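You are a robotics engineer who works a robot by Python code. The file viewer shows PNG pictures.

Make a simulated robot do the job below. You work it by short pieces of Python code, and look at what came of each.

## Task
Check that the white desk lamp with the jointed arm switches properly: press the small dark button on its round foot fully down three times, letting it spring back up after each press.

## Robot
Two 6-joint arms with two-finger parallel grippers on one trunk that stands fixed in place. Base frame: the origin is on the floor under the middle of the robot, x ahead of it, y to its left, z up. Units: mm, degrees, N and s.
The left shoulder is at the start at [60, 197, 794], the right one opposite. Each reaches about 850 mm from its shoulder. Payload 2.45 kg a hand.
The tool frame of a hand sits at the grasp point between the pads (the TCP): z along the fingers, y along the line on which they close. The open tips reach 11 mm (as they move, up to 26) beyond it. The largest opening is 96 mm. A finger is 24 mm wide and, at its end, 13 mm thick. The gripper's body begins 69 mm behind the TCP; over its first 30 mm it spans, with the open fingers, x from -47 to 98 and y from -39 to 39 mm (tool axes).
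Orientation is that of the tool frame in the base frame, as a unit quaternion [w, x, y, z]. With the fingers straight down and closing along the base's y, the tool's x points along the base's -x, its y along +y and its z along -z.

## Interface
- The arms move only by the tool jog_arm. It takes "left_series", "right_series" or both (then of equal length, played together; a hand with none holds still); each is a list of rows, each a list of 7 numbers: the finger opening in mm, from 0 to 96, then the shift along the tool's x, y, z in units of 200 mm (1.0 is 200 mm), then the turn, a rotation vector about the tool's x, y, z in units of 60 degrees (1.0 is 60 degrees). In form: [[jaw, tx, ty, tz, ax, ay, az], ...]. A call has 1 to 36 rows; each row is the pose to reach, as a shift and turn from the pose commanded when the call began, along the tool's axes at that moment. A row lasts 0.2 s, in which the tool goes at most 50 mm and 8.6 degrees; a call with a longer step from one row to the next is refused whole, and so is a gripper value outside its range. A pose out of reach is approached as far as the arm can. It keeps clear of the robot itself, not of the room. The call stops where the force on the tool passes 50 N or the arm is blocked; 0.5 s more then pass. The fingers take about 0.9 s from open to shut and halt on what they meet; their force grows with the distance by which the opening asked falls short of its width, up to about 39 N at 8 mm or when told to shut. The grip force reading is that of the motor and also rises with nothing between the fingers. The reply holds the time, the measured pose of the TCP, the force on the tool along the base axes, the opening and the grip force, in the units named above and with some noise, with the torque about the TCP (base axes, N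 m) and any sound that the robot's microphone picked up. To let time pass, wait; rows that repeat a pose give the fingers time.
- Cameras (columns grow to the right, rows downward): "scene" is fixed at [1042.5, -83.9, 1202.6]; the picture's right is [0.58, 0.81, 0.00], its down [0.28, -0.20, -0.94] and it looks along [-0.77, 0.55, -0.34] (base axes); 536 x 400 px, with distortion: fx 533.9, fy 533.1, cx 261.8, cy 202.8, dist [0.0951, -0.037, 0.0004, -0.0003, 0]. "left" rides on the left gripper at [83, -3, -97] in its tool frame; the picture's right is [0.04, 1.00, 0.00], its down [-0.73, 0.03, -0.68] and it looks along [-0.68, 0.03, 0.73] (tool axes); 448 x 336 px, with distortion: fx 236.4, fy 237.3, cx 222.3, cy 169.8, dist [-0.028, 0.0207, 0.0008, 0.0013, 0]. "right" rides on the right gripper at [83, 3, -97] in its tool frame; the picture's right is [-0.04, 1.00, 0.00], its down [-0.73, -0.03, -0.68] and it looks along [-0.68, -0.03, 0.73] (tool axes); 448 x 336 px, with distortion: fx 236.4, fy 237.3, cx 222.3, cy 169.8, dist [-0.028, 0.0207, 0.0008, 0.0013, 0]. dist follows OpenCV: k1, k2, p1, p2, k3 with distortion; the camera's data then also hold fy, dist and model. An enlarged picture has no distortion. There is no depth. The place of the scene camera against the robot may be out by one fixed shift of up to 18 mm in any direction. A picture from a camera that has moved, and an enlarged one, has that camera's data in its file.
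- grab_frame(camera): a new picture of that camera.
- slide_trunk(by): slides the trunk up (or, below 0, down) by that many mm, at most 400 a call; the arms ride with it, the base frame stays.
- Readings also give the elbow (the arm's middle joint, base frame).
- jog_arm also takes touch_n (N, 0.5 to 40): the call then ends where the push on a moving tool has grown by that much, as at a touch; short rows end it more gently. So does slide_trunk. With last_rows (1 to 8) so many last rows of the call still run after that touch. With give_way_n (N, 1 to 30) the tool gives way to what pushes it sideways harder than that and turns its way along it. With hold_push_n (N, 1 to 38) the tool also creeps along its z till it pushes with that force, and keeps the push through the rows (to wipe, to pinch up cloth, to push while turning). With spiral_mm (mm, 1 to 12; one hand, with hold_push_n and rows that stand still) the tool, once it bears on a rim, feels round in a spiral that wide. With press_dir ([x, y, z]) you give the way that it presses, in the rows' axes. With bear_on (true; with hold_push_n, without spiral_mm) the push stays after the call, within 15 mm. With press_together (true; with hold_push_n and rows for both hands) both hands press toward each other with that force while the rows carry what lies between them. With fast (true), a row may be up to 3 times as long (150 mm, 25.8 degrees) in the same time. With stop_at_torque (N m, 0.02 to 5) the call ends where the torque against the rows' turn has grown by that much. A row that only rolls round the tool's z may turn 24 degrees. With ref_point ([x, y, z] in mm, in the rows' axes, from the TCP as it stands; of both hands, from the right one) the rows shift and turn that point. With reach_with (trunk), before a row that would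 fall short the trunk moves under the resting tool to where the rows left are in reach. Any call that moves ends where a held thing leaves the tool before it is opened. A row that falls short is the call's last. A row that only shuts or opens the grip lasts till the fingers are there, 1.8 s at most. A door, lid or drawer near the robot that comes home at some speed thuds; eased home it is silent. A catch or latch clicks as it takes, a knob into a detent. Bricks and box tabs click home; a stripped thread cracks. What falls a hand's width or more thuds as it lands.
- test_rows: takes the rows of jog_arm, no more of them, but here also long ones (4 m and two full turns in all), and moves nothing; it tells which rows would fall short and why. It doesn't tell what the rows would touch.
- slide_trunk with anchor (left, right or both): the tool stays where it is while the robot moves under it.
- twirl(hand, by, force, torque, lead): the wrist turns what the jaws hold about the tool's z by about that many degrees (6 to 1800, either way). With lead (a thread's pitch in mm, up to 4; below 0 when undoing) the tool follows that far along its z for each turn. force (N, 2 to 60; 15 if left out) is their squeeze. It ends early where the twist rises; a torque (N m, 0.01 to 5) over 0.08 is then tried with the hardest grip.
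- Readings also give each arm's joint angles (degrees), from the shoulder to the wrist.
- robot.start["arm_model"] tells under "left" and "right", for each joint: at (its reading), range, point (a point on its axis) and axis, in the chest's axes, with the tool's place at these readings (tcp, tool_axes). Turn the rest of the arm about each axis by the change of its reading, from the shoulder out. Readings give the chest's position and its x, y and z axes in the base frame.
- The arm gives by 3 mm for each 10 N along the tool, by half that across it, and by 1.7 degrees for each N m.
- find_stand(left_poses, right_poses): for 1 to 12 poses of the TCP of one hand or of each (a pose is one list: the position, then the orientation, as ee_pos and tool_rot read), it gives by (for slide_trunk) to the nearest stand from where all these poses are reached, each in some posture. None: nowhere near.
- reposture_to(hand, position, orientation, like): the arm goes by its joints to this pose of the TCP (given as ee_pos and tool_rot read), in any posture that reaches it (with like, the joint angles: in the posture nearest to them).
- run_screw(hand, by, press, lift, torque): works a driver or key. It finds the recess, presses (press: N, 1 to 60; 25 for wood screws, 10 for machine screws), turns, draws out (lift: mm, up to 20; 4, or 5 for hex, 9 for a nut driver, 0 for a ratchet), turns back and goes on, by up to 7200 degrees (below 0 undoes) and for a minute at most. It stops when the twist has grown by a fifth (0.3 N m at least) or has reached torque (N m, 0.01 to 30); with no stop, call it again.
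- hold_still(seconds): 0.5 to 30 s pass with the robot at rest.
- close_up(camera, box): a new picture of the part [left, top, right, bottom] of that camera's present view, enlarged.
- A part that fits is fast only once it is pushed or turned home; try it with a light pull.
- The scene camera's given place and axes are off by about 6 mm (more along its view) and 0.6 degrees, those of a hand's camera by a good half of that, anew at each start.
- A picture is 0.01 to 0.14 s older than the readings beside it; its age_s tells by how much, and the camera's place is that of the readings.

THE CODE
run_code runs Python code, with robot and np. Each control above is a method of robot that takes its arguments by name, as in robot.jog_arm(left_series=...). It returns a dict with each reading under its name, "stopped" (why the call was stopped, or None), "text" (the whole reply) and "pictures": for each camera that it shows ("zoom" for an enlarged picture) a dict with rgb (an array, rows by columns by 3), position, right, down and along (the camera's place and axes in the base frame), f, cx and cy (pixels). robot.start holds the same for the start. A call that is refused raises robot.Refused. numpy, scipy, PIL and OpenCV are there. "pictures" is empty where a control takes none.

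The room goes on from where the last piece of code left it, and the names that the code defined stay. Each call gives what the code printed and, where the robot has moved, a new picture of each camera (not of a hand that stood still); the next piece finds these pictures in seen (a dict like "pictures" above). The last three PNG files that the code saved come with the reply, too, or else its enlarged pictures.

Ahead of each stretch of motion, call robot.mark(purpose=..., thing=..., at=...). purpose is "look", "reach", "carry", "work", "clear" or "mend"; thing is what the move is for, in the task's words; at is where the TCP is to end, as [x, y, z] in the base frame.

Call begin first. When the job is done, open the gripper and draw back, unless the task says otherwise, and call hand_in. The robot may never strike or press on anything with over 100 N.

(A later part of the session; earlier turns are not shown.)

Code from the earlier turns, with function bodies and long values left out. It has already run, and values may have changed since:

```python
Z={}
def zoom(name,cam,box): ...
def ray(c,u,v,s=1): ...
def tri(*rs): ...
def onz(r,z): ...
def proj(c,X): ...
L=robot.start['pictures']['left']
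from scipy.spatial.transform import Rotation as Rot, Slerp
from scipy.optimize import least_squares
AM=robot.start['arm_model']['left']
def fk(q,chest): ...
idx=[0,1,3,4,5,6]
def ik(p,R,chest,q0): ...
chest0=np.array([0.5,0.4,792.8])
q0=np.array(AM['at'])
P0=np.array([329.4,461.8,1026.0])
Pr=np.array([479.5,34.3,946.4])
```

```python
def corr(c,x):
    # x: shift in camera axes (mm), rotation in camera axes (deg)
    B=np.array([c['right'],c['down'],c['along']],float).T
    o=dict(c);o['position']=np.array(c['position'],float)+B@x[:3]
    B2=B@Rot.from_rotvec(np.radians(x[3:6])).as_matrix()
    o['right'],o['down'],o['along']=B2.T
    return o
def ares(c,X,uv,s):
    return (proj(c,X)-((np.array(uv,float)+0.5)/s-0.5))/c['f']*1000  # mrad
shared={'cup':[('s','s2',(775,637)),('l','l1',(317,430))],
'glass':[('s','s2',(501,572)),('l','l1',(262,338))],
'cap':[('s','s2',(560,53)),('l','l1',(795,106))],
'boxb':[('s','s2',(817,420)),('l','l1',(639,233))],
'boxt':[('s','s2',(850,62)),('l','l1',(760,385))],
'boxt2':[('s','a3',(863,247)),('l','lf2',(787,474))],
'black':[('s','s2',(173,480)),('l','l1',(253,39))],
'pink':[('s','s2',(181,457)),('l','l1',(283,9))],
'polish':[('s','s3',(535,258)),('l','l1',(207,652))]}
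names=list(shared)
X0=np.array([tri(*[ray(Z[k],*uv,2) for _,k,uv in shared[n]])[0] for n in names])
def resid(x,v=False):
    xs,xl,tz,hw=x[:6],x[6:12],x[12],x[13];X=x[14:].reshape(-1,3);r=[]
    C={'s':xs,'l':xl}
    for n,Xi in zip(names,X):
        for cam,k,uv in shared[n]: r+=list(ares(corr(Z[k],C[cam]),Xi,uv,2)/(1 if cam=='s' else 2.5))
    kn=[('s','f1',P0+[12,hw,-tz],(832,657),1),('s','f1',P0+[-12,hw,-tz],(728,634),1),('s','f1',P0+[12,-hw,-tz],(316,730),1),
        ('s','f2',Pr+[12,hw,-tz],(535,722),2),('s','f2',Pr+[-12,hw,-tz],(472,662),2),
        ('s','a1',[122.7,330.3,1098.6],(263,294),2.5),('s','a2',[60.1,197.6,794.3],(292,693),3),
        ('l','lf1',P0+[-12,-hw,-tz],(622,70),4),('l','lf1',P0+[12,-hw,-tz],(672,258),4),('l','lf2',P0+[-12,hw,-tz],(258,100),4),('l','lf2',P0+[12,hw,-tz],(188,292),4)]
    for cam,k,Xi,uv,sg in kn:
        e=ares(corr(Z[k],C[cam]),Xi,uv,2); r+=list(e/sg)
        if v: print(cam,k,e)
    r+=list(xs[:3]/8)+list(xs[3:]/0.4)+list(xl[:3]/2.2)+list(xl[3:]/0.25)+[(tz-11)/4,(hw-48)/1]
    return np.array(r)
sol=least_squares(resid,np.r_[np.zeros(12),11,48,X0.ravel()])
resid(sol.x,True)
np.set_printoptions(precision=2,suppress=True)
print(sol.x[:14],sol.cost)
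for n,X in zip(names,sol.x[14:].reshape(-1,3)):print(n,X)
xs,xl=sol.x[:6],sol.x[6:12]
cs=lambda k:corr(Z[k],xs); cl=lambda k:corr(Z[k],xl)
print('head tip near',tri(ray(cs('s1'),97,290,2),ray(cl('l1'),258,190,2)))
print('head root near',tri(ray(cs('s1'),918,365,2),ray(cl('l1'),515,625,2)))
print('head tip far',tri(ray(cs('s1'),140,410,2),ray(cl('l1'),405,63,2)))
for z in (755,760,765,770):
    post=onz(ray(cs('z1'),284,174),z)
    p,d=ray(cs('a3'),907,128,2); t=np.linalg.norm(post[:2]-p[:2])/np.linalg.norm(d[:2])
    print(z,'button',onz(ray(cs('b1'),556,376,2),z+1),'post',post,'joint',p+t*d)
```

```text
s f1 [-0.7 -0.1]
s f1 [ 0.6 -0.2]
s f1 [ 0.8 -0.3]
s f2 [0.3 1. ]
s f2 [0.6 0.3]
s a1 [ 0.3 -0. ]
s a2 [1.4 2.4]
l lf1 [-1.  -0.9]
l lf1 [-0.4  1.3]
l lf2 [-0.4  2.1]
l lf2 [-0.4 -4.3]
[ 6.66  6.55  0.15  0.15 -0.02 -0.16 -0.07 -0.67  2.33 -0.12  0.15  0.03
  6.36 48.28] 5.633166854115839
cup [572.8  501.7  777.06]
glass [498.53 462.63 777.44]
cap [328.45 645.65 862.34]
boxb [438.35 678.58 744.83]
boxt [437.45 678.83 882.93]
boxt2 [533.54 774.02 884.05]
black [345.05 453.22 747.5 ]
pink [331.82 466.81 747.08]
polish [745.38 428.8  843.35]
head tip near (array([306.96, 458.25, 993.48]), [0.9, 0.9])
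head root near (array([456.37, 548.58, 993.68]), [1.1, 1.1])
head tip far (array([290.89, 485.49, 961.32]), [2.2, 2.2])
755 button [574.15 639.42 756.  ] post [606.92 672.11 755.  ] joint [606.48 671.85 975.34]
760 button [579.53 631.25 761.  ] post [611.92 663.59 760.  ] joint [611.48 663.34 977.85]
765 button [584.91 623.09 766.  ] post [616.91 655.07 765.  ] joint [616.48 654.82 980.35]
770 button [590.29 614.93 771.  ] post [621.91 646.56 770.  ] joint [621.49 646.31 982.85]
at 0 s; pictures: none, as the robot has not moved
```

```python
BTN=np.array([583.,626,764]);POST=np.array([615.,658])
def seg(a,b,r,step=8):
    a=np.array(a,float);b=np.array(b,float);n=max(2,int(np.linalg.norm(b-a)/step)+1)
    return np.c_[np.linspace(a,b,n),np.full(n,r)]
def obstacles():
    return {'head':np.r_[seg([305,461,990],[455,551,990],8),seg([290,487,964],[440,577,964],8),seg([298,474,977],[447,564,977],9)],
     'larm':np.r_[seg([447,564,978],[*POST,980],7),seg([POST[0]-8,POST[1]+13,980],[POST[0]+8,POST[1]-13,980],17)],
     'post':seg([*POST,765],[*POST,980],11),
     'cup':seg([573,502,750],[573,502,765],27),'glass':seg([498.5,463,750],[498.5,463,765],27),
     'polish':np.r_[seg([745,429,760],[745,429,835],16),seg([755,468,760],[755,468,842],16),seg([757,390,760],[757,390,835],16),seg([800,430,760],[800,430,850],16)],
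     'mug':seg([310,550,750],[310,550,820],55),
     'box':np.r_[seg([437,679,883],[533,774,883],3),seg([437,679,883],[437,679,745],3)]}
OB=obstacles()
def body(q,chest,jaw=0):
    t,R,P=fk(q,chest)
    T=lambda v:t+R@np.array(v,float)
    h=jaw/2; tip=26 if jaw<80 else 11
    return {'upper':seg(P[1],P[3],52),'fore':np.r_[seg(P[3],P[4],52),seg(P[4],P[5],50)],
      'wrist':seg(P[5],T([0,0,-120]),44),
      'grip':np.r_[tuple(seg(T([x,y,-79]),T([x,y,-115]),11) for x,y in ((-37,12),(-37,-12),(-20,30),(-20,-30),(20,30),(20,-30),(0,30),(0,-30),(20,0),(-37,0)))],
      'cam':np.r_[seg(T([88,-3,-103]),T([88,-3,-104]),24),seg(T([88,-3,-110]),T([30,-3,-125]),15)],
      'fing':np.r_[tuple(seg(T([x,s*(h+7),tip-7]),T([x,s*(h+12),-45]),8) for x in (-6,6) for s in (-1,1))]}
def clear(q,chest,jaw=0):
    B=body(q,chest,jaw);o=[]
    for bn,b in B.items():
        for on,ob in OB.items():
            d=np.linalg.norm(b[:,None,:3]-ob[None,:,:3],axis=2)-b[:,None,3]-ob[None,:,3]
            o.append((round(float(d.min())),bn,on))
    return sorted(o)
R0=np.diag([-1.,1,-1])
def ori(az,lean,yaw):
    # body leans toward azimuth az
    d=np.array([np.cos(np.radians(az)),np.sin(np.radians(az)),0]);ax=np.cross([0,0,1],d)
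    return Rot.from_rotvec(ax*np.radians(lean)).as_matrix()@Rot.from_euler('z',yaw,degrees=True).as_matrix()@R0
np.set_printoptions(precision=1,suppress=True)
for tr in (0,100,200):
  for az in (-110,-90,-75,-60):
    for lean in (30,40):
      for rel in (-45,-135):
        yaw=az+rel+180
        R=ori(az,lean,yaw);dn=R.T@[0,0,-1]
        c=np.array([np.sign(dn[0])*10,np.sign(dn[1])*10,23])
        q,e=ik(BTN-R@c,R,chest0+[0,0,tr],[20,50,0,30,0,80,0])
        print(tr,az,lean,yaw,q,round(e),clear(q,chest0+[0,0,tr])[:4])
```

```text
0 -110 30 25 [ 26.4  46.3   0.   34.1 -39.   68.6   1. ] 0 [(1, 'fore', 'head'), (11, 'fing', 'post'), (26, 'fore', 'larm'), (26, 'wrist', 'larm')]
0 -110 30 -65 [  26.4   65.6    0.    -7.9  -35.9   86.7 -103.1] 0 [(10, 'fing', 'post'), (22, 'fore', 'head'), (26, 'wrist', 'larm'), (27, 'fore', 'larm')]
0 -110 40 25 [ 24.6  37.7   0.   56.9 -54.8  54.2  18.8] 0 [(3, 'fore', 'head'), (13, 'fing', 'post'), (35, 'upper', 'head'), (40, 'grip', 'cup')]
0 -110 40 -65 [  24.6   77.8    0.   -30.6  -41.6   87.  -108.3] 0 [(13, 'fing', 'post'), (38, 'grip', 'cup'), (42, 'cam', 'larm'), (46, 'fore', 'head')]
0 -90 30 45 [ 24.2  57.4   0.   13.1 -44.8  83.   14.7] 11 [(19, 'fing', 'post'), (30, 'grip', 'post'), (39, 'fore', 'head'), (43, 'cam', 'glass')]
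0 -90 30 -45 [ 24.2  57.4   0.   13.1 -44.8  83.  -75.3] 11 [(18, 'fing', 'post'), (35, 'grip', 'post'), (39, 'fore', 'head'), (44, 'cam', 'larm')]
0 -90 40 45 [ 21.7  51.7   0.   30.6 -56.3  75.5  27. ] 0 [(14, 'fing', 'post'), (30, 'cam', 'cup'), (30, 'cam', 'glass'), (40, 'grip', 'cup')]
0 -90 40 -45 [ 21.7  67.8   0.   -4.4 -53.8  86.4 -78.6] 0 [(14, 'fing', 'post'), (38, 'grip', 'cup'), (39, 'cam', 'larm'), (43, 'grip', 'post')]
0 -75 30 60 [ 23.2  58.3   0.   13.1 -48.4  86.3  29. ] 28 [(30, 'fing', 'post'), (31, 'cam', 'cup'), (31, 'cam', 'glass'), (39, 'grip', 'post')]
0 -75 30 -30 [ 23.2  58.3   0.   13.1 -48.4  86.3 -61. ] 28 [(29, 'fing', 'post'), (42, 'grip', 'cup'), (45, 'grip', 'post'), (48, 'cam', 'larm')]
0 -75 40 60 [ 20.7  61.    0.   13.1 -58.6  86.2  32.4] 18 [(15, 'cam', 'cup'), (22, 'cam', 'glass'), (25, 'fing', 'post'), (36, 'grip', 'cup')]
0 -75 40 -30 [ 20.7  61.    0.   13.1 -58.6  86.2 -57.6] 18 [(25, 'fing', 'post'), (31, 'grip', 'cup'), (48, 'cam', 'larm'), (48, 'wrist', 'cup')]
0 -60 30 75 [ 22.8  58.8   0.   13.1 -50.1  89.7  42.4] 47 [(20, 'cam', 'cup'), (27, 'cam', 'glass'), (43, 'fing', 'post'), (43, 'grip', 'cup')]
0 -60 30 -15 [ 22.8  58.8   0.   13.1 -50.1  89.7 -47.6] 47 [(37, 'grip', 'cup'), (43, 'fing', 'post'), (49, 'grip', 'post'), (53, 'cam', 'head')]
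0 -60 40 75 [ 20.4  61.6   0.   13.1 -60.4  90.4  44.4] 43 [(6, 'cam', 'cup'), (19, 'cam', 'glass'), (32, 'grip', 'cup'), (41, 'fing', 'post')]
0 -60 40 -15 [ 20.4  61.6   0.   13.1 -60.4  90.4 -45.6] 43 [(24, 'grip', 'cup'), (41, 'fing', 'post'), (42, 'wrist', 'cup'), (47, 'fing', 'cup')]
100 -110 30 25 [ 29.5  47.4   0.   50.9 -44.3  53.   11.9] 0 [(8, 'fore', 'head'), (11, 'fing', 'post'), (24, 'upper', 'head'), (26, 'fore', 'larm')]
100 -110 30 -65 [  29.5   82.1    0.   -24.6  -34.1   85.4 -105.4] 0 [(10, 'fing', 'post'), (24, 'fore', 'head'), (26, 'wrist', 'larm'), (27, 'fore', 'larm')]
100 -110 40 25 [ 27.9  42.9   0.   66.1 -64.9  44.1  33.1] 0 [(13, 'fing', 'post'), (20, 'fore', 'head'), (40, 'grip', 'cup'), (44, 'fore', 'larm')]
100 -110 40 -65 [  27.9   91.4    0.   -39.8  -39.5   82.1 -107.4] 0 [(13, 'fing', 'post'), (38, 'grip', 'cup'), (42, 'cam', 'larm'), (46, 'fore', 'head')]
100 -90 30 45 [ 27.2  58.8   0.   28.5 -46.   71.4  24.6] 0 [(13, 'fing', 'post'), (21, 'grip', 'post'), (23, 'fore', 'head'), (28, 'upper', 'head')]
100 -90 30 -45 [ 27.2  72.9   0.   -2.2 -43.4  83.2 -77.3] 0 [(12, 'fing', 'post'), (25, 'grip', 'post'), (40, 'cam', 'larm'), (42, 'fore', 'head')]
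100 -90 40 45 [ 24.9  53.2   0.   46.6 -61.3  63.6  41.2] 0 [(14, 'fing', 'post'), (30, 'cam', 'cup'), (30, 'cam', 'glass'), (32, 'fore', 'head')]
100 -90 40 -45 [ 24.9  84.    0.  -20.4 -52.2  84.  -80.2] 0 [(14, 'fing', 'post'), (38, 'grip', 'cup'), (39, 'cam', 'larm'), (43, 'grip', 'post')]
100 -75 30 60 [ 26.3  66.5   0.   13.1 -47.5  81.5  33.1] 14 [(22, 'fing', 'post'), (27, 'grip', 'post'), (33, 'cam', 'cup'), (38, 'fore', 'head')]
100 -75 30 -30 [ 26.3  66.5   0.   13.1 -47.5  81.5 -56.9] 14 [(22, 'fing', 'post'), (34, 'grip', 'post'), (38, 'fore', 'head'), (41, 'cam', 'larm')]
100 -75 40 60 [ 23.8  69.3   0.   13.1 -58.1  81.8  37.9] 6 [(15, 'cam', 'cup'), (18, 'fing', 'post'), (34, 'cam', 'glass'), (37, 'grip', 'post')]
100 -75 40 -30 [ 23.8  69.3   0.   13.1 -58.1  81.8 -52.1] 6 [(18, 'fing', 'post'), (39, 'grip', 'cup'), (42, 'grip', 'post'), (43, 'cam', 'larm')]
100 -60 30 75 [ 26.   66.8   0.   13.1 -48.6  85.   46.5] 33 [(25, 'cam', 'cup'), (33, 'grip', 'post'), (35, 'fing', 'post'), (42, 'fore', 'head')]
100 -60 30 -15 [ 26.   66.8   0.   13.1 -48.6  85.  -43.5] 33 [(35, 'fing', 'post'), (39, 'grip', 'post'), (42, 'fore', 'head'), (47, 'cam', 'larm')]
100 -60 40 75 [ 23.5  69.6   0.   13.1 -58.9  86.1  49.8] 32 [(9, 'cam', 'cup'), (33, 'cam', 'glass'), (35, 'fing', 'post'), (42, 'grip', 'cup')]
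100 -60 40 -15 [ 23.5  69.6   0.   13.1 -58.9  86.1 -40.2] 32 [(34, 'grip', 'cup'), (35, 'fing', 'post'), (51, 'grip', 'post'), (51, 'wrist', 'cup')]
200 -110 30 25 [ 32.5  55.1   0.   54.5 -50.7  43.3  20.4] 0 [(11, 'fing', 'post'), (11, 'fore', 'head'), (26, 'wrist', 'larm'), (27, 'fore', 'larm')]
200 -110 30 -65 [ 32.5  55.1   0.   54.5 -50.8  43.3 -69.6] 0 [(10, 'fing', 'post'), (11, 'fore', 'head'), (26, 'wrist', 'larm'), (27, 'fore', 'larm')]
200 -110 40 25 [ 31.1  52.2   0.   67.3 -76.6  37.9  46.7] 0 [(13, 'fing', 'post'), (25, 'fore', 'head'), (40, 'grip', 'cup'), (44, 'fore', 'larm')]
200 -110 40 -65 [ 31.1  52.2   0.   67.3 -76.6  37.9 -43.3] 0 [(13, 'fing', 'post'), (25, 'fore', 'head'), (38, 'grip', 'cup'), (42, 'cam', 'larm')]
200 -90 30 45 [ 30.1  64.4   0.   35.5 -49.5  60.7  32.8] 0 [(13, 'fing', 'post'), (21, 'grip', 'post'), (33, 'fore', 'head'), (38, 'upper', 'head')]
200 -90 30 -45 [ 30.1  85.    0.   -9.3 -42.8  77.6 -75.9] 0 [(12, 'fing', 'post'), (25, 'grip', 'post'), (40, 'cam', 'larm'), (42, 'fore', 'head')]
200 -90 40 45 [ 27.9  61.5   0.   48.3 -66.6  56.6  50.1] 0 [(14, 'fing', 'post'), (30, 'cam', 'cup'), (30, 'cam', 'glass'), (40, 'grip', 'cup')]
200 -90 40 -45 [ 27.9  93.9   0.  -22.1 -51.9  76.8 -75.4] 0 [(14, 'fing', 'post'), (38, 'grip', 'cup'), (39, 'cam', 'larm'), (43, 'grip', 'post')]
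200 -75 30 60 [ 29.2  75.1   0.   13.1 -47.8  74.5  37.5] 10 [(20, 'fing', 'post'), (24, 'grip', 'post'), (35, 'cam', 'cup'), (39, 'fore', 'head')]
200 -75 30 -30 [ 29.2  75.1   0.   13.1 -47.8  74.5 -52.5] 10 [(19, 'fing', 'post'), (31, 'grip', 'post'), (39, 'cam', 'larm'), (39, 'fore', 'head')]
200 -75 40 60 [ 26.7  77.9   0.   13.1 -58.9  75.1  43.8] 5 [(16, 'cam', 'cup'), (17, 'fing', 'post'), (36, 'cam', 'glass'), (36, 'grip', 'post')]
200 -75 40 -30 [ 26.7  77.9   0.   13.1 -59.   75.1 -46.2] 5 [(17, 'fing', 'post'), (40, 'grip', 'cup'), (41, 'grip', 'post'), (42, 'cam', 'larm')]
200 -60 30 75 [ 28.9  75.1   0.   13.1 -48.4  78.2  50.8] 29 [(29, 'cam', 'cup'), (30, 'grip', 'post'), (33, 'fing', 'post'), (42, 'fore', 'head')]
200 -60 30 -15 [ 28.9  75.1   0.   13.1 -48.4  78.2 -39.1] 29 [(33, 'fing', 'post'), (37, 'grip', 'post'), (42, 'fore', 'head'), (43, 'cam', 'larm')]
200 -60 40 75 [ 26.5  77.9   0.   13.1 -58.8  79.6  55.4] 30 [(13, 'cam', 'cup'), (34, 'fing', 'post'), (37, 'cam', 'glass'), (44, 'grip', 'post')]
200 -60 40 -15 [ 26.5  77.9   0.   13.1 -58.8  79.6 -34.6] 30 [(34, 'fing', 'post'), (38, 'grip', 'cup'), (50, 'cam', 'larm'), (50, 'grip', 'post')]
at 0 s; pictures: none, as the robot has not moved
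```

```python
lo=np.array([-129,-84,13.2,-164,-116,-172.]);hi=np.array([129,118,147,164,116,172.])
def ik(p,R,chest,q0):
    def f(x):
        q=np.zeros(7);q[idx]=x;t,r,_=fk(q,chest)
        return np.r_[t-p,200*Rot.from_matrix(r@R.T).as_rotvec()]
    s=least_squares(f,np.clip(np.array(q0,float)[idx],lo+.01,hi-.01),bounds=(lo,hi));q=np.zeros(7);q[idx]=s.x
    return q,np.linalg.norm(s.fun)
for tr in (0,100,200):
  for az in (-105,-95,-85):
    for lean in (42,50,58):
      for rel in (-60,-120):
        yaw=az+rel+180
        R=ori(az,lean,yaw);dn=R.T@[0,0,-1]
        c=np.array([np.sign(dn[0])*10,np.sign(dn[1])*10,22])
        q,e=ik(BTN-R@c,R,chest0+[0,0,tr],[20,45,0,50,-50,70,0])
        print(tr,az,lean,yaw,q,round(e),clear(q,chest0+[0,0,tr])[:4])
```

```text
0 -105 42 15 [ 23.1  40.    0.   54.6 -59.   57.7  10.6] 0 [(11, 'fing', 'post'), (13, 'fore', 'head'), (35, 'grip', 'cup'), (37, 'upper', 'head')]
0 -105 42 -45 [ 23.6  38.6   0.   57.2 -59.5  56.7 -48.5] 0 [(9, 'fore', 'head'), (15, 'fing', 'post'), (36, 'grip', 'cup'), (37, 'upper', 'head')]
0 -105 50 15 [ 21.9  37.5   0.   65.2 -73.7  53.9  25.6] 0 [(13, 'fing', 'post'), (19, 'fore', 'head'), (22, 'grip', 'cup'), (34, 'wrist', 'cup')]
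0 -105 50 -45 [ 22.4  36.2   0.   67.4 -74.4  53.2 -33.5] 0 [(15, 'fore', 'head'), (17, 'fing', 'post'), (23, 'grip', 'cup'), (35, 'wrist', 'cup')]
0 -105 58 15 [ 21.1  36.7   0.   73.1 -88.6  54.   40.3] 0 [(9, 'grip', 'cup'), (16, 'fing', 'post'), (17, 'wrist', 'cup'), (23, 'cam', 'glass')]
0 -105 58 -45 [ 21.5  35.5   0.   75.1 -89.4  53.5 -18.8] 0 [(10, 'grip', 'cup'), (18, 'fing', 'post'), (19, 'wrist', 'cup'), (21, 'fore', 'head')]
0 -95 42 25 [ 21.7  46.7   0.   42.3 -59.1  68.2  14.4] 0 [(12, 'fing', 'post'), (34, 'fore', 'head'), (34, 'grip', 'cup'), (42, 'cam', 'glass')]
0 -95 42 -35 [ 22.1  44.6   0.   46.3 -59.7  66.9 -44. ] 0 [(15, 'fing', 'post'), (28, 'fore', 'head'), (34, 'grip', 'cup'), (42, 'upper', 'head')]
0 -95 50 25 [ 20.3  43.8   0.   53.8 -71.4  64.6  27.2] 0 [(14, 'fing', 'post'), (19, 'grip', 'cup'), (25, 'cam', 'glass'), (33, 'wrist', 'cup')]
0 -95 50 -35 [ 20.6  42.2   0.   56.9 -72.1  63.8 -31.4] 0 [(17, 'fing', 'post'), (19, 'grip', 'cup'), (32, 'fore', 'head'), (33, 'wrist', 'cup')]
0 -95 58 25 [ 19.3  43.1   0.   61.7 -83.5  64.5  39. ] 0 [(5, 'grip', 'cup'), (8, 'cam', 'glass'), (16, 'fing', 'post'), (16, 'wrist', 'cup')]
0 -95 58 -35 [ 19.6  41.6   0.   64.4 -84.2  64.  -19.7] 0 [(5, 'grip', 'cup'), (16, 'wrist', 'cup'), (18, 'fing', 'post'), (38, 'fore', 'head')]
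0 -85 42 35 [ 20.8  61.    0.   13.2 -58.3  82.7   9.8] 2 [(14, 'fing', 'post'), (35, 'grip', 'cup'), (36, 'cam', 'glass'), (37, 'cam', 'cup')]
0 -85 42 -25 [ 21.   55.2   0.   25.1 -59.   79.7 -44.9] 0 [(16, 'fing', 'post'), (35, 'grip', 'cup'), (49, 'grip', 'post'), (50, 'wrist', 'cup')]
0 -85 50 35 [ 19.3  53.5   0.   34.8 -68.9  76.4  24.9] 0 [(14, 'fing', 'post'), (21, 'cam', 'glass'), (22, 'grip', 'cup'), (23, 'cam', 'cup')]
0 -85 50 -25 [ 19.5  50.6   0.   40.6 -69.6  75.1 -32.4] 0 [(17, 'fing', 'post'), (21, 'grip', 'cup'), (34, 'wrist', 'cup'), (50, 'fing', 'cup')]
0 -85 58 35 [ 18.2  51.8   0.   44.6 -79.2  75.2  35.3] 0 [(5, 'cam', 'glass'), (9, 'grip', 'cup'), (12, 'cam', 'cup'), (15, 'fing', 'post')]
0 -85 58 -25 [ 18.3  49.6   0.   49.  -79.8  74.6 -22.5] 0 [(8, 'grip', 'cup'), (17, 'wrist', 'cup'), (18, 'fing', 'post'), (41, 'fing', 'cup')]
100 -105 42 15 [ 26.5  45.2   0.   63.7 -68.3  48.4  24.8] 0 [(11, 'fing', 'post'), (29, 'fore', 'head'), (35, 'grip', 'cup'), (43, 'upper', 'head')]
100 -105 42 -45 [ 27.   44.    0.   65.9 -69.1  47.6 -34.2] 0 [(15, 'fing', 'post'), (26, 'fore', 'head'), (36, 'grip', 'cup'), (45, 'upper', 'head')]
100 -105 50 15 [ 25.4  44.4   0.   71.5 -84.9  48.2  41.4] 0 [(13, 'fing', 'post'), (22, 'grip', 'cup'), (34, 'fore', 'head'), (34, 'wrist', 'cup')]
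100 -105 50 -45 [ 25.9  43.3   0.   73.5 -85.9  47.7 -17.4] 0 [(17, 'fing', 'post'), (23, 'grip', 'cup'), (32, 'fore', 'head'), (35, 'wrist', 'cup')]
100 -105 58 15 [ 24.6  45.    0.   77.1 -99.7  51.7  56. ] 0 [(9, 'grip', 'cup'), (16, 'fing', 'post'), (17, 'wrist', 'cup'), (23, 'cam', 'glass')]
100 -105 58 -45 [  25.1   44.     0.    79.  -100.7   51.5   -2.8] 0 [(10, 'grip', 'cup'), (18, 'fing', 'post'), (19, 'wrist', 'cup'), (34, 'fore', 'head')]
100 -95 42 25 [ 24.9  50.5   0.   53.7 -65.6  58.3  27.8] 0 [(12, 'fing', 'post'), (32, 'fore', 'head'), (34, 'grip', 'cup'), (37, 'upper', 'head')]
100 -95 42 -35 [ 25.3  48.9   0.   56.8 -66.4  57.3 -30.7] 0 [(15, 'fing', 'post'), (31, 'fore', 'head'), (34, 'grip', 'cup'), (38, 'upper', 'head')]
100 -95 50 25 [ 23.6  49.8   0.   61.1 -78.9  58.   40.9] 0 [(14, 'fing', 'post'), (19, 'grip', 'cup'), (25, 'cam', 'glass'), (33, 'wrist', 'cup')]
100 -95 50 -35 [ 24.   48.4   0.   63.9 -79.8  57.4 -17.6] 0 [(17, 'fing', 'post'), (19, 'grip', 'cup'), (33, 'wrist', 'cup'), (38, 'fore', 'head')]
100 -95 58 25 [ 22.6  50.5   0.   66.3 -90.9  60.7  52.4] 0 [(5, 'grip', 'cup'), (8, 'cam', 'glass'), (16, 'fing', 'post'), (16, 'wrist', 'cup')]
100 -95 58 -35 [ 23.   49.3   0.   68.9 -91.8  60.4  -6.1] 0 [(5, 'grip', 'cup'), (16, 'wrist', 'cup'), (18, 'fing', 'post'), (41, 'fing', 'cup')]
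100 -85 42 35 [ 23.9  58.2   0.   38.1 -62.4  69.4  27.9] 0 [(13, 'fing', 'post'), (36, 'cam', 'cup'), (36, 'grip', 'cup'), (37, 'cam', 'glass')]
100 -85 42 -25 [ 24.1  55.6   0.   43.3 -63.3  67.9 -29.6] 0 [(16, 'fing', 'post'), (35, 'grip', 'cup'), (37, 'fore', 'head'), (39, 'upper', 'head')]
100 -85 50 35 [ 22.4  57.2   0.   46.  -73.4  68.5  38.6] 0 [(14, 'fing', 'post'), (21, 'cam', 'glass'), (22, 'grip', 'cup'), (23, 'cam', 'cup')]
100 -85 50 -25 [ 22.7  55.2   0.   50.3 -74.3  67.7 -19.2] 0 [(17, 'fing', 'post'), (21, 'grip', 'cup'), (34, 'wrist', 'cup'), (45, 'fore', 'head')]
100 -85 58 35 [ 21.4  58.    0.   50.9 -83.7  70.2  47.7] 0 [(5, 'cam', 'glass'), (9, 'grip', 'cup'), (12, 'cam', 'cup'), (15, 'fing', 'post')]
100 -85 58 -25 [ 21.6  56.2   0.   54.7 -84.4  69.8 -10.2] 0 [(8, 'grip', 'cup'), (17, 'wrist', 'cup'), (18, 'fing', 'post'), (41, 'fing', 'cup')]
200 -105 42 15 [ 29.6  54.6   0.   64.4 -78.3  42.7  37.2] 0 [(11, 'fing', 'post'), (35, 'grip', 'cup'), (37, 'fore', 'head'), (50, 'grip', 'post')]
200 -105 42 -45 [ 30.1  53.5   0.   66.6 -79.6  42.  -21.4] 0 [(15, 'fing', 'post'), (33, 'fore', 'head'), (36, 'grip', 'cup'), (52, 'wrist', 'cup')]
200 -105 50 15 [ 28.6  54.8   0.   70.6 -95.5  45.4  54.4] 0 [(13, 'fing', 'post'), (22, 'grip', 'cup'), (34, 'wrist', 'cup'), (37, 'cam', 'glass')]
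200 -105 50 -45 [ 29.1  53.8   0.   72.6 -96.9  45.1  -4.1] 0 [(17, 'fing', 'post'), (23, 'grip', 'cup'), (35, 'wrist', 'cup'), (41, 'fore', 'head')]
200 -105 58 15 [  27.9   56.4    0.    74.5 -109.    51.3   67.6] 0 [(9, 'grip', 'cup'), (16, 'fing', 'post'), (17, 'wrist', 'cup'), (23, 'cam', 'glass')]
200 -105 58 -45 [  28.4   55.4    0.    76.4 -110.2   51.3    9. ] 0 [(10, 'grip', 'cup'), (18, 'fing', 'post'), (19, 'wrist', 'cup'), (43, 'wrist', 'glass')]
200 -95 42 25 [ 28.   59.4   0.   54.6 -72.2  52.   37.7] 0 [(12, 'fing', 'post'), (34, 'grip', 'cup'), (42, 'cam', 'glass'), (47, 'grip', 'post')]
200 -95 42 -35 [ 28.4  57.9   0.   57.6 -73.5  51.2 -20.5] 0 [(15, 'fing', 'post'), (34, 'grip', 'cup'), (47, 'fore', 'head'), (49, 'wrist', 'cup')]
200 -95 50 25 [ 26.8  59.8   0.   60.1 -86.   54.   51.1] 0 [(14, 'fing', 'post'), (19, 'grip', 'cup'), (25, 'cam', 'glass'), (33, 'wrist', 'cup')]
200 -95 50 -35 [ 27.1  58.5   0.   62.9 -87.2  53.6  -7.1] 0 [(17, 'fing', 'post'), (19, 'grip', 'cup'), (33, 'wrist', 'cup'), (50, 'fing', 'cup')]
200 -95 58 25 [ 25.8  61.6   0.   63.3 -97.4  58.5  61.9] 0 [(5, 'grip', 'cup'), (8, 'cam', 'glass'), (16, 'fing', 'post'), (16, 'wrist', 'cup')]
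200 -95 58 -35 [ 26.2  60.3   0.   66.  -98.5  58.4   3.7] 0 [(5, 'grip', 'cup'), (16, 'wrist', 'cup'), (18, 'fing', 'post'), (41, 'fing', 'cup')]
200 -85 42 35 [ 26.9  66.5   0.   39.4 -66.3  62.5  36.1] 0 [(13, 'fing', 'post'), (36, 'cam', 'cup'), (36, 'grip', 'cup'), (37, 'cam', 'glass')]
200 -85 42 -25 [ 27.1  64.2   0.   44.4 -67.6  61.2 -21.2] 0 [(16, 'fing', 'post'), (35, 'grip', 'cup'), (49, 'grip', 'post'), (50, 'wrist', 'cup')]
200 -85 50 35 [ 25.5  67.    0.   44.6 -77.6  63.6  46.6] 0 [(14, 'fing', 'post'), (21, 'cam', 'glass'), (22, 'grip', 'cup'), (23, 'cam', 'cup')]
200 -85 50 -25 [ 25.7  65.    0.   48.9 -78.8  62.9 -10.9] 0 [(17, 'fing', 'post'), (21, 'grip', 'cup'), (34, 'wrist', 'cup'), (50, 'fing', 'cup')]
200 -85 58 35 [ 24.4  69.    0.   46.9 -87.5  66.9  54.9] 0 [(5, 'cam', 'glass'), (9, 'grip', 'cup'), (12, 'cam', 'cup'), (15, 'fing', 'post')]
200 -85 58 -25 [ 24.7  67.1   0.   51.  -88.5  66.6  -2.6] 0 [(8, 'grip', 'cup'), (17, 'wrist', 'cup'), (18, 'fing', 'post'), (41, 'fing', 'cup')]
at 0 s; pictures: none, as the robot has not moved
```

```python
print('feet',onz(ray(cs('s3'),672,205,2),745),onz(ray(cs('s3'),280,42,2),745))
# rim of foot
rim=[(75,170),(100,125),(180,98),(400,133),(470,180),(497,235),(440,290),(320,303),(200,278),(110,226)]
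Pp=np.array([onz(ray(cs('z1'),*uv),757) for uv in rim])
s=least_squares(lambda x:np.linalg.norm(Pp[:,:2]-x[:2],axis=1)-x[2],[610,660,70]);print(s.x,s.fun)
def bez(P,t):
    P=[np.array(p,float) for p in P]
    while len(P)>1: P=[a*(1-t)+b*t for a,b in zip(P[:-1],P[1:])]
    return P[0]
RP=ori(-89,45,30); dn=RP.T@[0,0,-1]; print('down in tool',np.round(dn,2).tolist())
CORN=np.array([10,-10,22.])
PP=BTN-RP@CORN;print('press tcp',PP)
PV=PP+[-12,-65,55]
sl=Slerp([0,1],Rot.from_matrix([R0,RP]))
sm=lambda t:t*t*(3-2*t)
def path1(n=18):
    out=[]
    for i in range(1,n+1):
        t=sm(i/n)
        p=bez([P0,[440,390,1035],[530,450,930],PV],t)
        jaw=96*(1-np.clip((t-0.3)/0.45,0,1))
        out.append((jaw,p,sl(min(1,t*1.05)).as_matrix()))
    return out
for tr in (0,50,200):
    q=q0.copy();print('trunk',tr)
    for jaw,p,R in path1()+[(0,PP+[0,-20,25],RP),(0,PP+[0,0,12],RP),(0,PP,RP)]:
        q,e=ik(p,R,chest0+[0,0,tr],q);print(round(jaw),p,q,round(e),clear(q,chest0+[0,0,tr],jaw)[:3],[c for c in clear(q,chest0+[0,0,tr],jaw) if c[2]=='head'][0])
```

```text
0.   57.7 -58.1  83.7  20.2] 0 [(78, 'fing', 'cup'), (86, 'grip', 'head'), (89, 'fore', 'head')] (86, 'grip', 'head')
0 [555.9 517.7 877.3] [  8.9  33.8   0.   56.3 -61.1  81.9  23.1] 0 [(62, 'fing', 'cup'), (80, 'fore', 'head'), (88, 'fing', 'glass')] (80, 'fore', 'head')
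0 [564.3 532.5 863.5] [ 10.3  36.6   0.   54.5 -63.7  80.6  25.3] 0 [(53, 'fing', 'cup'), (74, 'fore', 'head'), (83, 'upper', 'head')] (74, 'fore', 'head')
0 [570.2 544.5 853.1] [ 11.6  38.8   0.   52.5 -64.9  79.7  26. ] 0 [(49, 'fing', 'cup'), (69, 'fore', 'head'), (78, 'upper', 'head')] (69, 'fore', 'head')
0 [573.8 552.3 846.5] [ 12.5  40.2   0.   50.6 -64.7  79.   25.1] 0 [(49, 'fing', 'cup'), (66, 'fore', 'head'), (72, 'cam', 'glass')] (66, 'fore', 'head')
0 [575.  555.1 844.2] [ 12.8  40.7   0.   49.9 -64.7  78.8  24.8] 0 [(49, 'fing', 'cup'), (65, 'fore', 'head'), (70, 'cam', 'glass')] (65, 'fore', 'head')
0 [587.  600.1 814.2] [ 17.9  48.5   0.   37.6 -63.1  76.3  18.4] 0 [(27, 'fing', 'post'), (44, 'grip', 'cup'), (45, 'cam', 'glass')] (57, 'fore', 'head')
0 [587.  620.1 801.2] [ 20.1  51.3   0.   33.  -62.3  75.1  15.7] 0 [(13, 'fing', 'post'), (39, 'grip', 'cup'), (43, 'cam', 'glass')] (53, 'fore', 'head')
0 [587.  620.1 789.2] [ 20.5  51.    0.   36.1 -62.9  73.5  18. ] 0 [(13, 'fing', 'post'), (29, 'grip', 'cup'), (33, 'cam', 'glass')] (53, 'fore', 'head')
trunk 50
96 [ 332.4  459.9 1026.2] [ 21.4   0.4   0.   69.  -19.4 102.1 -26.7] 0 [(28, 'fing', 'head'), (96, 'grip', 'head'), (105, 'wrist', 'head')] (28, 'fing', 'head')
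96 [ 340.7  454.9 1026.5] [ 19.3   0.8   0.   69.2 -20.7 101.4 -24. ] 0 [(24, 'fing', 'head'), (97, 'grip', 'head'), (107, 'wrist', 'head')] (24, 'fing', 'head')
96 [ 353.6  448.  1026.2] [ 16.2   1.5   0.   69.6 -22.7 100.4 -20. ] 0 [(21, 'fing', 'head'), (98, 'grip', 'head'), (103, 'fing', 'larm')] (21, 'fing', 'head')
96 [ 370.2  440.7 1024.2] [ 12.9   2.8   0.   69.9 -25.3  98.9 -15.2] 0 [(20, 'fing', 'head'), (97, 'fing', 'larm'), (98, 'grip', 'head')] (20, 'fing', 'head')
96 [ 389.6  434.7 1019.8] [  9.8   4.5   0.   70.3 -28.3  97.  -10. ] 0 [(21, 'fing', 'head'), (89, 'fing', 'larm'), (99, 'grip', 'head')] (21, 'fing', 'head')
96 [ 410.8  431.  1012.3] [  7.3   6.8   0.   70.7 -31.7  94.7  -4.8] 0 [(24, 'fing', 'head'), (81, 'fing', 'larm'), (100, 'grip', 'head')] (24, 'fing', 'head')
88 [ 433.   430.8 1001.5] [  5.6   9.4   0.   71.  -35.4  92.1   0.3] 0 [(31, 'fing', 'head'), (76, 'fing', 'larm'), (100, 'cam', 'head')] (31, 'fing', 'head')
71 [455.2 434.4 987.4] [  4.7  12.5   0.   71.3 -39.3  89.2   5.4] 0 [(39, 'fing', 'head'), (68, 'fing', 'larm'), (99, 'cam', 'head')] (39, 'fing', 'head')
53 [476.8 442.1 970.6] [  4.7  15.8   0.   71.4 -43.3  86.3  10.3] 0 [(55, 'fing', 'head'), (73, 'fing', 'larm'), (96, 'grip', 'head')] (55, 'fing', 'head')
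36 [497.  453.4 951.9] [  5.3  19.3   0.   71.1 -47.5  83.4  15. ] 0 [(69, 'fing', 'head'), (81, 'fing', 'larm'), (92, 'grip', 'head')] (69, 'fing', 'head')
18 [515.3 467.7 932.1] [  6.4  23.    0.   70.4 -51.6  80.9  19.6] 0 [(82, 'fing', 'head'), (88, 'grip', 'head'), (93, 'fing', 'larm')] (82, 'fing', 'head')
2 [531.4 484.  912.5] [  7.8  26.8   0.   69.2 -55.6  78.7  23.8] 0 [(86, 'grip', 'head'), (96, 'fing', 'head'), (97, 'fing', 'glass')] (86, 'grip', 'head')
0 [544.9 501.  893.9] [  9.4  30.5   0.   67.4 -59.4  77.1  27.4] 0 [(78, 'fing', 'cup'), (86, 'grip', 'head'), (90, 'fing', 'glass')] (86, 'grip', 'head')
0 [555.9 517.7 877.3] [ 10.9  34.    0.   65.3 -62.7  75.9  30.5] 0 [(62, 'fing', 'cup'), (88, 'fing', 'glass'), (89, 'grip', 'head')] (89, 'grip', 'head')
0 [564.3 532.5 863.5] [ 12.2  37.1   0.   63.  -65.4  75.1  32.8] 0 [(53, 'fing', 'cup'), (84, 'fore', 'head'), (91, 'upper', 'head')] (84, 'fore', 'head')
0 [570.2 544.5 853.1] [ 13.4  39.5   0.   60.7 -66.7  74.4  33.5] 0 [(49, 'fing', 'cup'), (77, 'fore', 'head'), (80, 'cam', 'glass')] (77, 'fore', 'head')
0 [573.8 552.3 846.5] [ 14.3  40.9   0.   58.8 -66.7  73.8  32.7] 0 [(49, 'fing', 'cup'), (71, 'fore', 'head'), (72, 'cam', 'glass')] (71, 'fore', 'head')
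0 [575.  555.1 844.2] [ 14.6  41.4   0.   58.1 -66.6  73.5  32.4] 0 [(49, 'fing', 'cup'), (70, 'cam', 'glass'), (70, 'fore', 'head')] (70, 'fore', 'head')
0 [587.  600.1 814.2] [ 19.5  48.6   0.   46.8 -65.4  70.8  26.4] 0 [(27, 'fing', 'post'), (44, 'grip', 'cup'), (45, 'cam', 'glass')] (47, 'fore', 'head')
0 [587.  620.1 801.2] [ 21.7  51.2   0.   42.8 -64.8  69.4  24. ] 0 [(13, 'fing', 'post'), (39, 'grip', 'cup'), (40, 'fore', 'head')] (40, 'fore', 'head')
0 [587.  620.1 789.2] [ 22.1  51.6   0.   44.3 -65.5  68.2  25.7] 0 [(13, 'fing', 'post'), (29, 'grip', 'cup'), (33, 'cam', 'glass')] (40, 'fore', 'head')
trunk 200
96 [ 332.4  459.9 1026.2] [ 30.2  -1.4   0.  100.1 -18.5  71.5 -25.5] 0 [(28, 'fing', 'head'), (96, 'grip', 'head'), (105, 'wrist', 'head')] (28, 'fing', 'head')
96 [ 340.7  454.9 1026.5] [ 28.1  -1.1   0.  100.3 -20.   70.9 -22.2] 0 [(24, 'fing', 'head'), (97, 'grip', 'head'), (107, 'wrist', 'head')] (24, 'fing', 'head')
96 [ 353.6  448.  1026.2] [ 25.1  -0.3   0.  100.6 -22.2  70.  -17.1] 0 [(21, 'fing', 'head'), (98, 'grip', 'head'), (103, 'fing', 'larm')] (21, 'fing', 'head')
96 [ 370.2  440.7 1024.2] [ 21.7   1.1   0.  100.6 -25.3  68.8 -10.8] 0 [(20, 'fing', 'head'), (97, 'fing', 'larm'), (98, 'grip', 'head')] (20, 'fing', 'head')
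96 [ 389.6  434.7 1019.8] [ 18.3   3.3   0.  100.4 -29.1  67.5  -3.8] 0 [(21, 'fing', 'head'), (89, 'fing', 'larm'), (99, 'grip', 'head')] (21, 'fing', 'head')
96 [ 410.8  431.  1012.3] [ 15.5   6.2   0.   99.8 -33.4  66.1   3.6] 0 [(24, 'fing', 'head'), (81, 'fing', 'larm'), (100, 'grip', 'head')] (24, 'fing', 'head')
88 [ 433.   430.8 1001.5] [ 13.4   9.8   0.   98.9 -38.3  64.7  11. ] 0 [(31, 'fing', 'head'), (76, 'fing', 'larm'), (100, 'cam', 'head')] (31, 'fing', 'head')
71 [455.2 434.4 987.4] [ 12.2  14.    0.   97.4 -43.5  63.4  18.3] 0 [(39, 'fing', 'head'), (68, 'fing', 'larm'), (99, 'cam', 'head')] (39, 'fing', 'head')
53 [476.8 442.1 970.6] [ 11.8  18.7   0.   95.5 -48.9  62.3  25.3] 0 [(55, 'fing', 'head'), (73, 'fing', 'larm'), (96, 'grip', 'head')] (55, 'fing', 'head')
36 [497.  453.4 951.9] [ 12.   23.6   0.   93.  -54.2  61.6  31.8] 0 [(69, 'fing', 'head'), (81, 'fing', 'larm'), (92, 'grip', 'head')] (69, 'fing', 'head')
18 [515.3 467.7 932.1] [ 12.8  28.6   0.   89.9 -59.4  61.4  37.7] 0 [(82, 'fing', 'head'), (88, 'grip', 'head'), (93, 'fing', 'larm')] (82, 'fing', 'head')
2 [531.4 484.  912.5] [ 13.9  33.6   0.   86.4 -64.1  61.5  42.6] 0 [(86, 'grip', 'head'), (96, 'fing', 'head'), (97, 'fing', 'glass')] (86, 'grip', 'head')
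0 [544.9 501.  893.9] [ 15.2  38.3   0.   82.4 -68.2  61.9  46.6] 0 [(78, 'fing', 'cup'), (86, 'grip', 'head'), (90, 'fing', 'glass')] (86, 'grip', 'head')
0 [555.9 517.7 877.3] [ 16.5  42.7   0.   78.2 -71.6  62.4  49.6] 0 [(62, 'fing', 'cup'), (88, 'fing', 'glass'), (89, 'grip', 'head')] (89, 'grip', 'head')
0 [564.3 532.5 863.5] [ 17.6  46.5   0.   74.2 -74.1  63.   51.6] 0 [(53, 'fing', 'cup'), (92, 'fing', 'glass'), (95, 'cam', 'glass')] (96, 'grip', 'head')
0 [570.2 544.5 853.1] [ 18.7  49.2   0.   70.8 -75.4  63.1  51.9] 0 [(49, 'fing', 'cup'), (80, 'cam', 'glass'), (84, 'fing', 'post')] (101, 'grip', 'head')
0 [573.8 552.3 846.5] [ 19.5  50.7   0.   68.5 -75.3  62.6  50.8] 0 [(49, 'fing', 'cup'), (72, 'cam', 'glass'), (76, 'fing', 'post')] (103, 'grip', 'head')
0 [575.  555.1 844.2] [ 19.8  51.3   0.   67.6 -75.2  62.4  50.4] 0 [(49, 'fing', 'cup'), (70, 'cam', 'glass'), (73, 'fing', 'post')] (103, 'grip', 'head')
0 [587.  600.1 814.2] [ 24.3  58.9   0.   54.4 -73.6  60.1  43. ] 0 [(27, 'fing', 'post'), (44, 'grip', 'cup'), (45, 'cam', 'glass')] (78, 'fore', 'head')
0 [587.  620.1 801.2] [ 26.4  61.9   0.   49.1 -72.8  58.9  39.9] 0 [(13, 'fing', 'post'), (39, 'grip', 'cup'), (43, 'cam', 'glass')] (61, 'fore', 'head')
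0 [587.  620.1 789.2] [ 26.7  63.3   0.   48.6 -73.4  58.3  40.7] 0 [(13, 'fing', 'post'), (29, 'grip', 'cup'), (33, 'cam', 'glass')] (57, 'fore', 'head')
at 0 s; pictures: none, as the robot has not moved
```

```python
print('feet',onz(ray(cs('s3'),672,205,2),745),onz(ray(cs('s3'),280,42,2),745)); print(s.x)
RP=ori(-89,44,29); dn=RP.T@[0,0,-1]; print('down in tool',np.round(dn,2).tolist())
PP=BTN-RP@CORN;print('press tcp',PP)
PV=PP+[-14,-62,50]
sl=Slerp([0,1],Rot.from_matrix([R0,RP]))
def path1(n=16):
    out=[]
    for i in range(1,n+1):
        t=sm(i/n)
        p=bez([P0,[430,350,1050],[530,450,925],PV],t)
        jaw=96*(1-np.clip((t-0.28)/0.5,0,1))
        out.append((jaw,p,sl(min(1,t)).as_matrix()))
    return out
def rows_from(pc,Rc,path):
    return [[float(j)]+(Rc.T@(np.array(p)-pc)/200).tolist()+(np.degrees(Rot.from_matrix(Rc.T@R).as_rotvec())/60).tolist() for j,p,R in path]
q=q0.copy()
for jaw,p,R in path1():
    q,e=ik(p,R,chest0,q);print(round(jaw),p,q,round(e),clear(q,chest0,jaw)[:2])
rows=rows_from(P0,R0,path1())
print(robot.test_rows(left_series=rows+rows_from(P0,R0,[(0,PP+[0,-20,25],RP),(0,PP+[0,0,12],RP),(0,PP+[5,10,12],RP),(0,PP,RP)]))['text'])
```

```text
feet [665.4 607.8 745. ] [582.6 596.3 745. ]
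[616.6 655.2  79.9]
down in tool [0.33, -0.61, 0.72]
press tcp [587.2 620.5 789.2]
96 [ 332.8  458.1 1026.8] [ 17.8   5.3   0.   51.8 -21.5 114.7 -28. ] 0 [(27, 'fing', 'head'), (97, 'grip', 'head')]
96 [ 342.4  448.5 1028.3] [ 14.6   5.5   0.   52.5 -23.2 114.  -24.5] 0 [(23, 'fing', 'head'), (99, 'grip', 'head')]
96 [ 357.2  436.1 1029. ] [ 10.3   6.1   0.   53.4 -25.6 112.8 -19.6] 0 [(23, 'fing', 'head'), (102, 'grip', 'head')]
96 [ 376.3  424.1 1027.1] [  6.1   7.4   0.   54.3 -28.6 111.1 -14.2] 0 [(27, 'fing', 'head'), (106, 'fing', 'larm')]
96 [ 398.6  415.7 1021. ] [  2.7   9.4   0.   55.2 -31.9 108.7  -8.9] 0 [(34, 'fing', 'head'), (101, 'fing', 'larm')]
89 [ 422.9  412.8 1010. ] [  0.8  11.8   0.   56.2 -35.3 105.5  -4.1] 0 [(43, 'fing', 'head'), (96, 'fing', 'larm')]
72 [448.1 416.8 994. ] [  0.2  14.6   0.   57.4 -38.8 101.6   0.3] 0 [(50, 'fing', 'head'), (86, 'fing', 'larm')]
54 [472.8 427.5 973.8] [  0.9  17.6   0.   58.4 -42.4  97.3   4.4] 0 [(64, 'fing', 'head'), (86, 'fing', 'larm')]
36 [496.1 444.  950.7] [  2.4  21.    0.   59.  -46.1  92.9   8.3] 0 [(77, 'fing', 'head'), (90, 'fing', 'larm')]
19 [516.9 464.5 926.5] [  4.5  24.6   0.   59.  -49.8  88.8  12. ] 0 [(87, 'fing', 'head'), (90, 'grip', 'head')]
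2 [534.7 486.9 902.9] [  6.8  28.3   0.   58.1 -53.4  85.3  15.3] 0 [(84, 'grip', 'head'), (88, 'fing', 'cup')]
0 [549.  509.1 881.6] [  8.9  32.    0.   56.5 -56.7  82.5  18.2] 0 [(65, 'fing', 'cup'), (81, 'fore', 'head')]
0 [559.9 528.9 863.8] [ 10.8  35.4   0.   54.4 -59.6  80.5  20.5] 0 [(51, 'fing', 'cup'), (71, 'fore', 'head')]
0 [567.3 544.6 850.5] [ 12.3  38.1   0.   52.3 -61.7  79.2  22.1] 0 [(47, 'fing', 'cup'), (65, 'fore', 'head')]
0 [571.8 554.9 842.1] [ 13.2  40.    0.   50.7 -63.1  78.4  23. ] 0 [(47, 'fing', 'cup'), (62, 'fore', 'head')]
0 [573.2 558.5 839.2] [ 13.6  40.7   0.   50.1 -63.6  78.2  23.3] 0 [(48, 'fing', 'cup'), (61, 'fore', 'head')]
every row is in reach
at 0 s; pictures: scene
```

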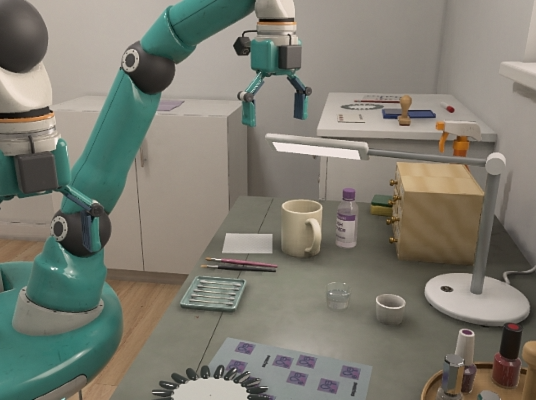

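```python
lamp0=robot.close_up(camera='scene',box=[250,100,536,345])['pictures']['zoom']
robot.mark(purpose='reach',thing="the small dark button on the lamp's round foot",at=[float(v) for v in PP+[0,0,8]])
r1=robot.jog_arm(left_series=rows)
print(r1['text'])
pc,Rc=PV.copy(),RP.copy()
```

```text
clock: 3.9
left_ee_pos: [572.0, 555.6, 840.2]
left_tool_rot: [0.089, -0.232, 0.897, 0.366]
left_ft_force: [-1.2, 1.0, -0.5]
left_moment: [0.03, 0.0, -0.01]
left_gripper_width: 0.0
left_grasp_force: 30.7
left_joint angles: [13.3, 40.0, 0.0, 50.9, -63.8, 78.1, 23.7]
left_elbow: [297.3, 329.0, 994.3]
right_ee_pos: [479.4, 34.1, 946.5]
right_tool_rot: [-0.001, 0.001, 1.0, 0.0]
right_ft_force: [-0.2, 0.7, -0.3]
right_moment: [0.0, -0.02, 0.03]
right_gripper_width: 96.2
right_grasp_force: 0.1
right_joint angles: [-39.4, 45.1, 0.0, 39.5, -16.1, 107.8, 36.1]
right_elbow: [261.2, -109.8, 1051.2]
left joints allow a turn about the tool's z of: [190.0, -140.0]
trunk travel left (down, up): [-269.0, 321.0]
chest position: [0.6, 0.4, 792.8]
chest axes: [[1.0, 0.0, -0.0007], [0.0, 1.0, 0.0], [0.0007, 0.0, 1.0]]
at 4 s; pictures: scene, left, 019_zoom.png
```

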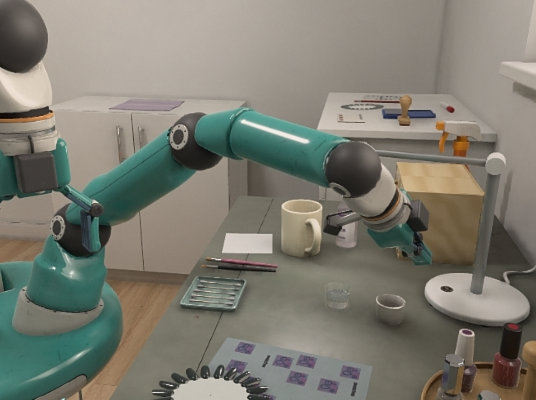

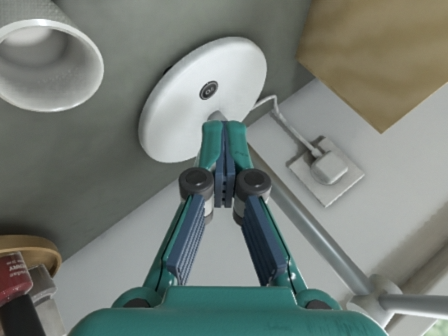

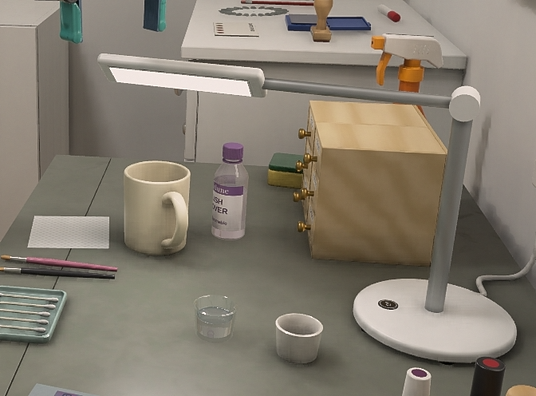

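```python
zoom('v_l','left',[170,70,280,152])
zoom('v_s','scene',[385,225,485,300])
g=robot.grab_frame(camera='left');print(g['text'])
for k in ('v_l','v_s'): z=Z[k];print(k,z['f'],z['cx'],z['cy'],z['position'])
```

```text
taken
v_l 955.1 213.4 404.4 [502.7 459.  879.7]
v_s 2826.6 -637.9 -115.8 [1042.5  -83.9 1202.6]
at 4 s; pictures: v_l.png, v_s.png
```

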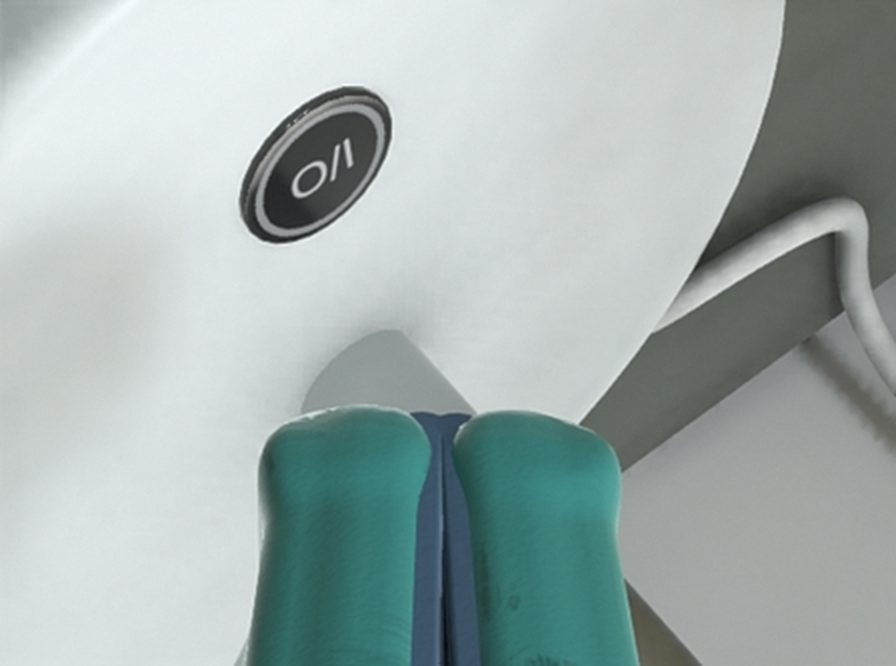

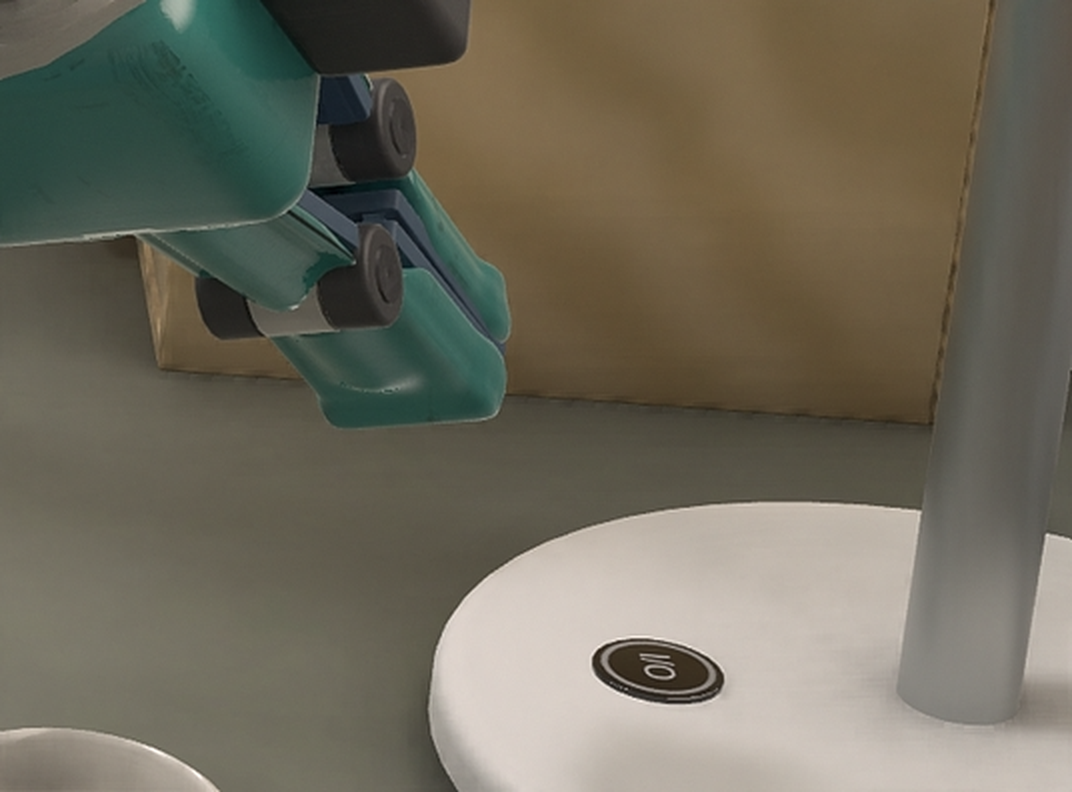

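```python
B1,e=tri(ray(cs('v_s'),658,667,2),ray(cl('v_l'),320,169,2));print('button',B1,e)
C1,e=tri(ray(cs('v_s'),342,409,2),ray(cl('v_l'),301,463,2));print('corner centre',C1,e)
# present TCP from the camera's pose
def tool_from_cam(c):
    B0=np.array([L['right'],L['down'],L['along']]).T;B=np.array([c['right'],c['down'],c['along']]).T
    Rm=B@B0.T@R0;Rm=Rot.from_matrix(Rm).as_matrix()
    return np.array(c['position'])-Rm@np.array([83,-3,-97.]),Rm
pt,Rt=tool_from_cam(Z['v_l']);print(pt,PV,np.degrees(Rot.from_matrix(Rt@RP.T).as_rotvec()))
print('corner in tool',Rt.T@(C1-pt), RP.T@(C1-PV))
print({k:v for k,v in g.items() if k not in('pictures',)})
print('cup',tri(ray(cs('s2'),775,637,2),ray(corr(seen['left'],xl),42,64)))
for nm,k,c,pts in (('l','v_l',cl,[(243,205),(275,243),(335,215),(392,130),(365,93),(300,127)]),('s','v_s',cs,[(592,660),(640,637),(700,652),(724,678),(680,698),(620,686)])):
    Pp=np.array([onz(ray(c(k),*uv,2),B1[2]) for uv in pts])
    s=least_squares(lambda x:np.linalg.norm(Pp[:,:2]-x[:2],axis=1)-x[2],[*B1[:2],10]);print(nm,s.x)
print('post',onz(ray(cs('v_s'),958,697,2),B1[2]-1), 'joint',tri(ray(cs('a3'),907,128,2),ray(corr(seen['left'],xl),373,303)))
```

```text
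button [583.7 623.8 764.2] [1.3, 1.3]
corner centre [567.6 559.7 820.5] [1.3, 1.3]
[573.3 557.3 839. ] [573.2 558.5 839.2] [ 0.1 -0.1 -0.2]
corner in tool [10.2 -7.1 15. ] [10.6 -8.  14.3]
{'stopped': None, 'text': 'taken', 'taken': ''}
cup (array([571.4, 500.1, 775.3]), [2.9, 2.9])
l [583.2 621.7   9.2]
s [582.7 626.    9.8]
post [614.7 658.  763.2] joint (array([616.3, 657. , 978.3]), [1.8, 1.8])
at 4 s; pictures: none, as the robot has not moved
```

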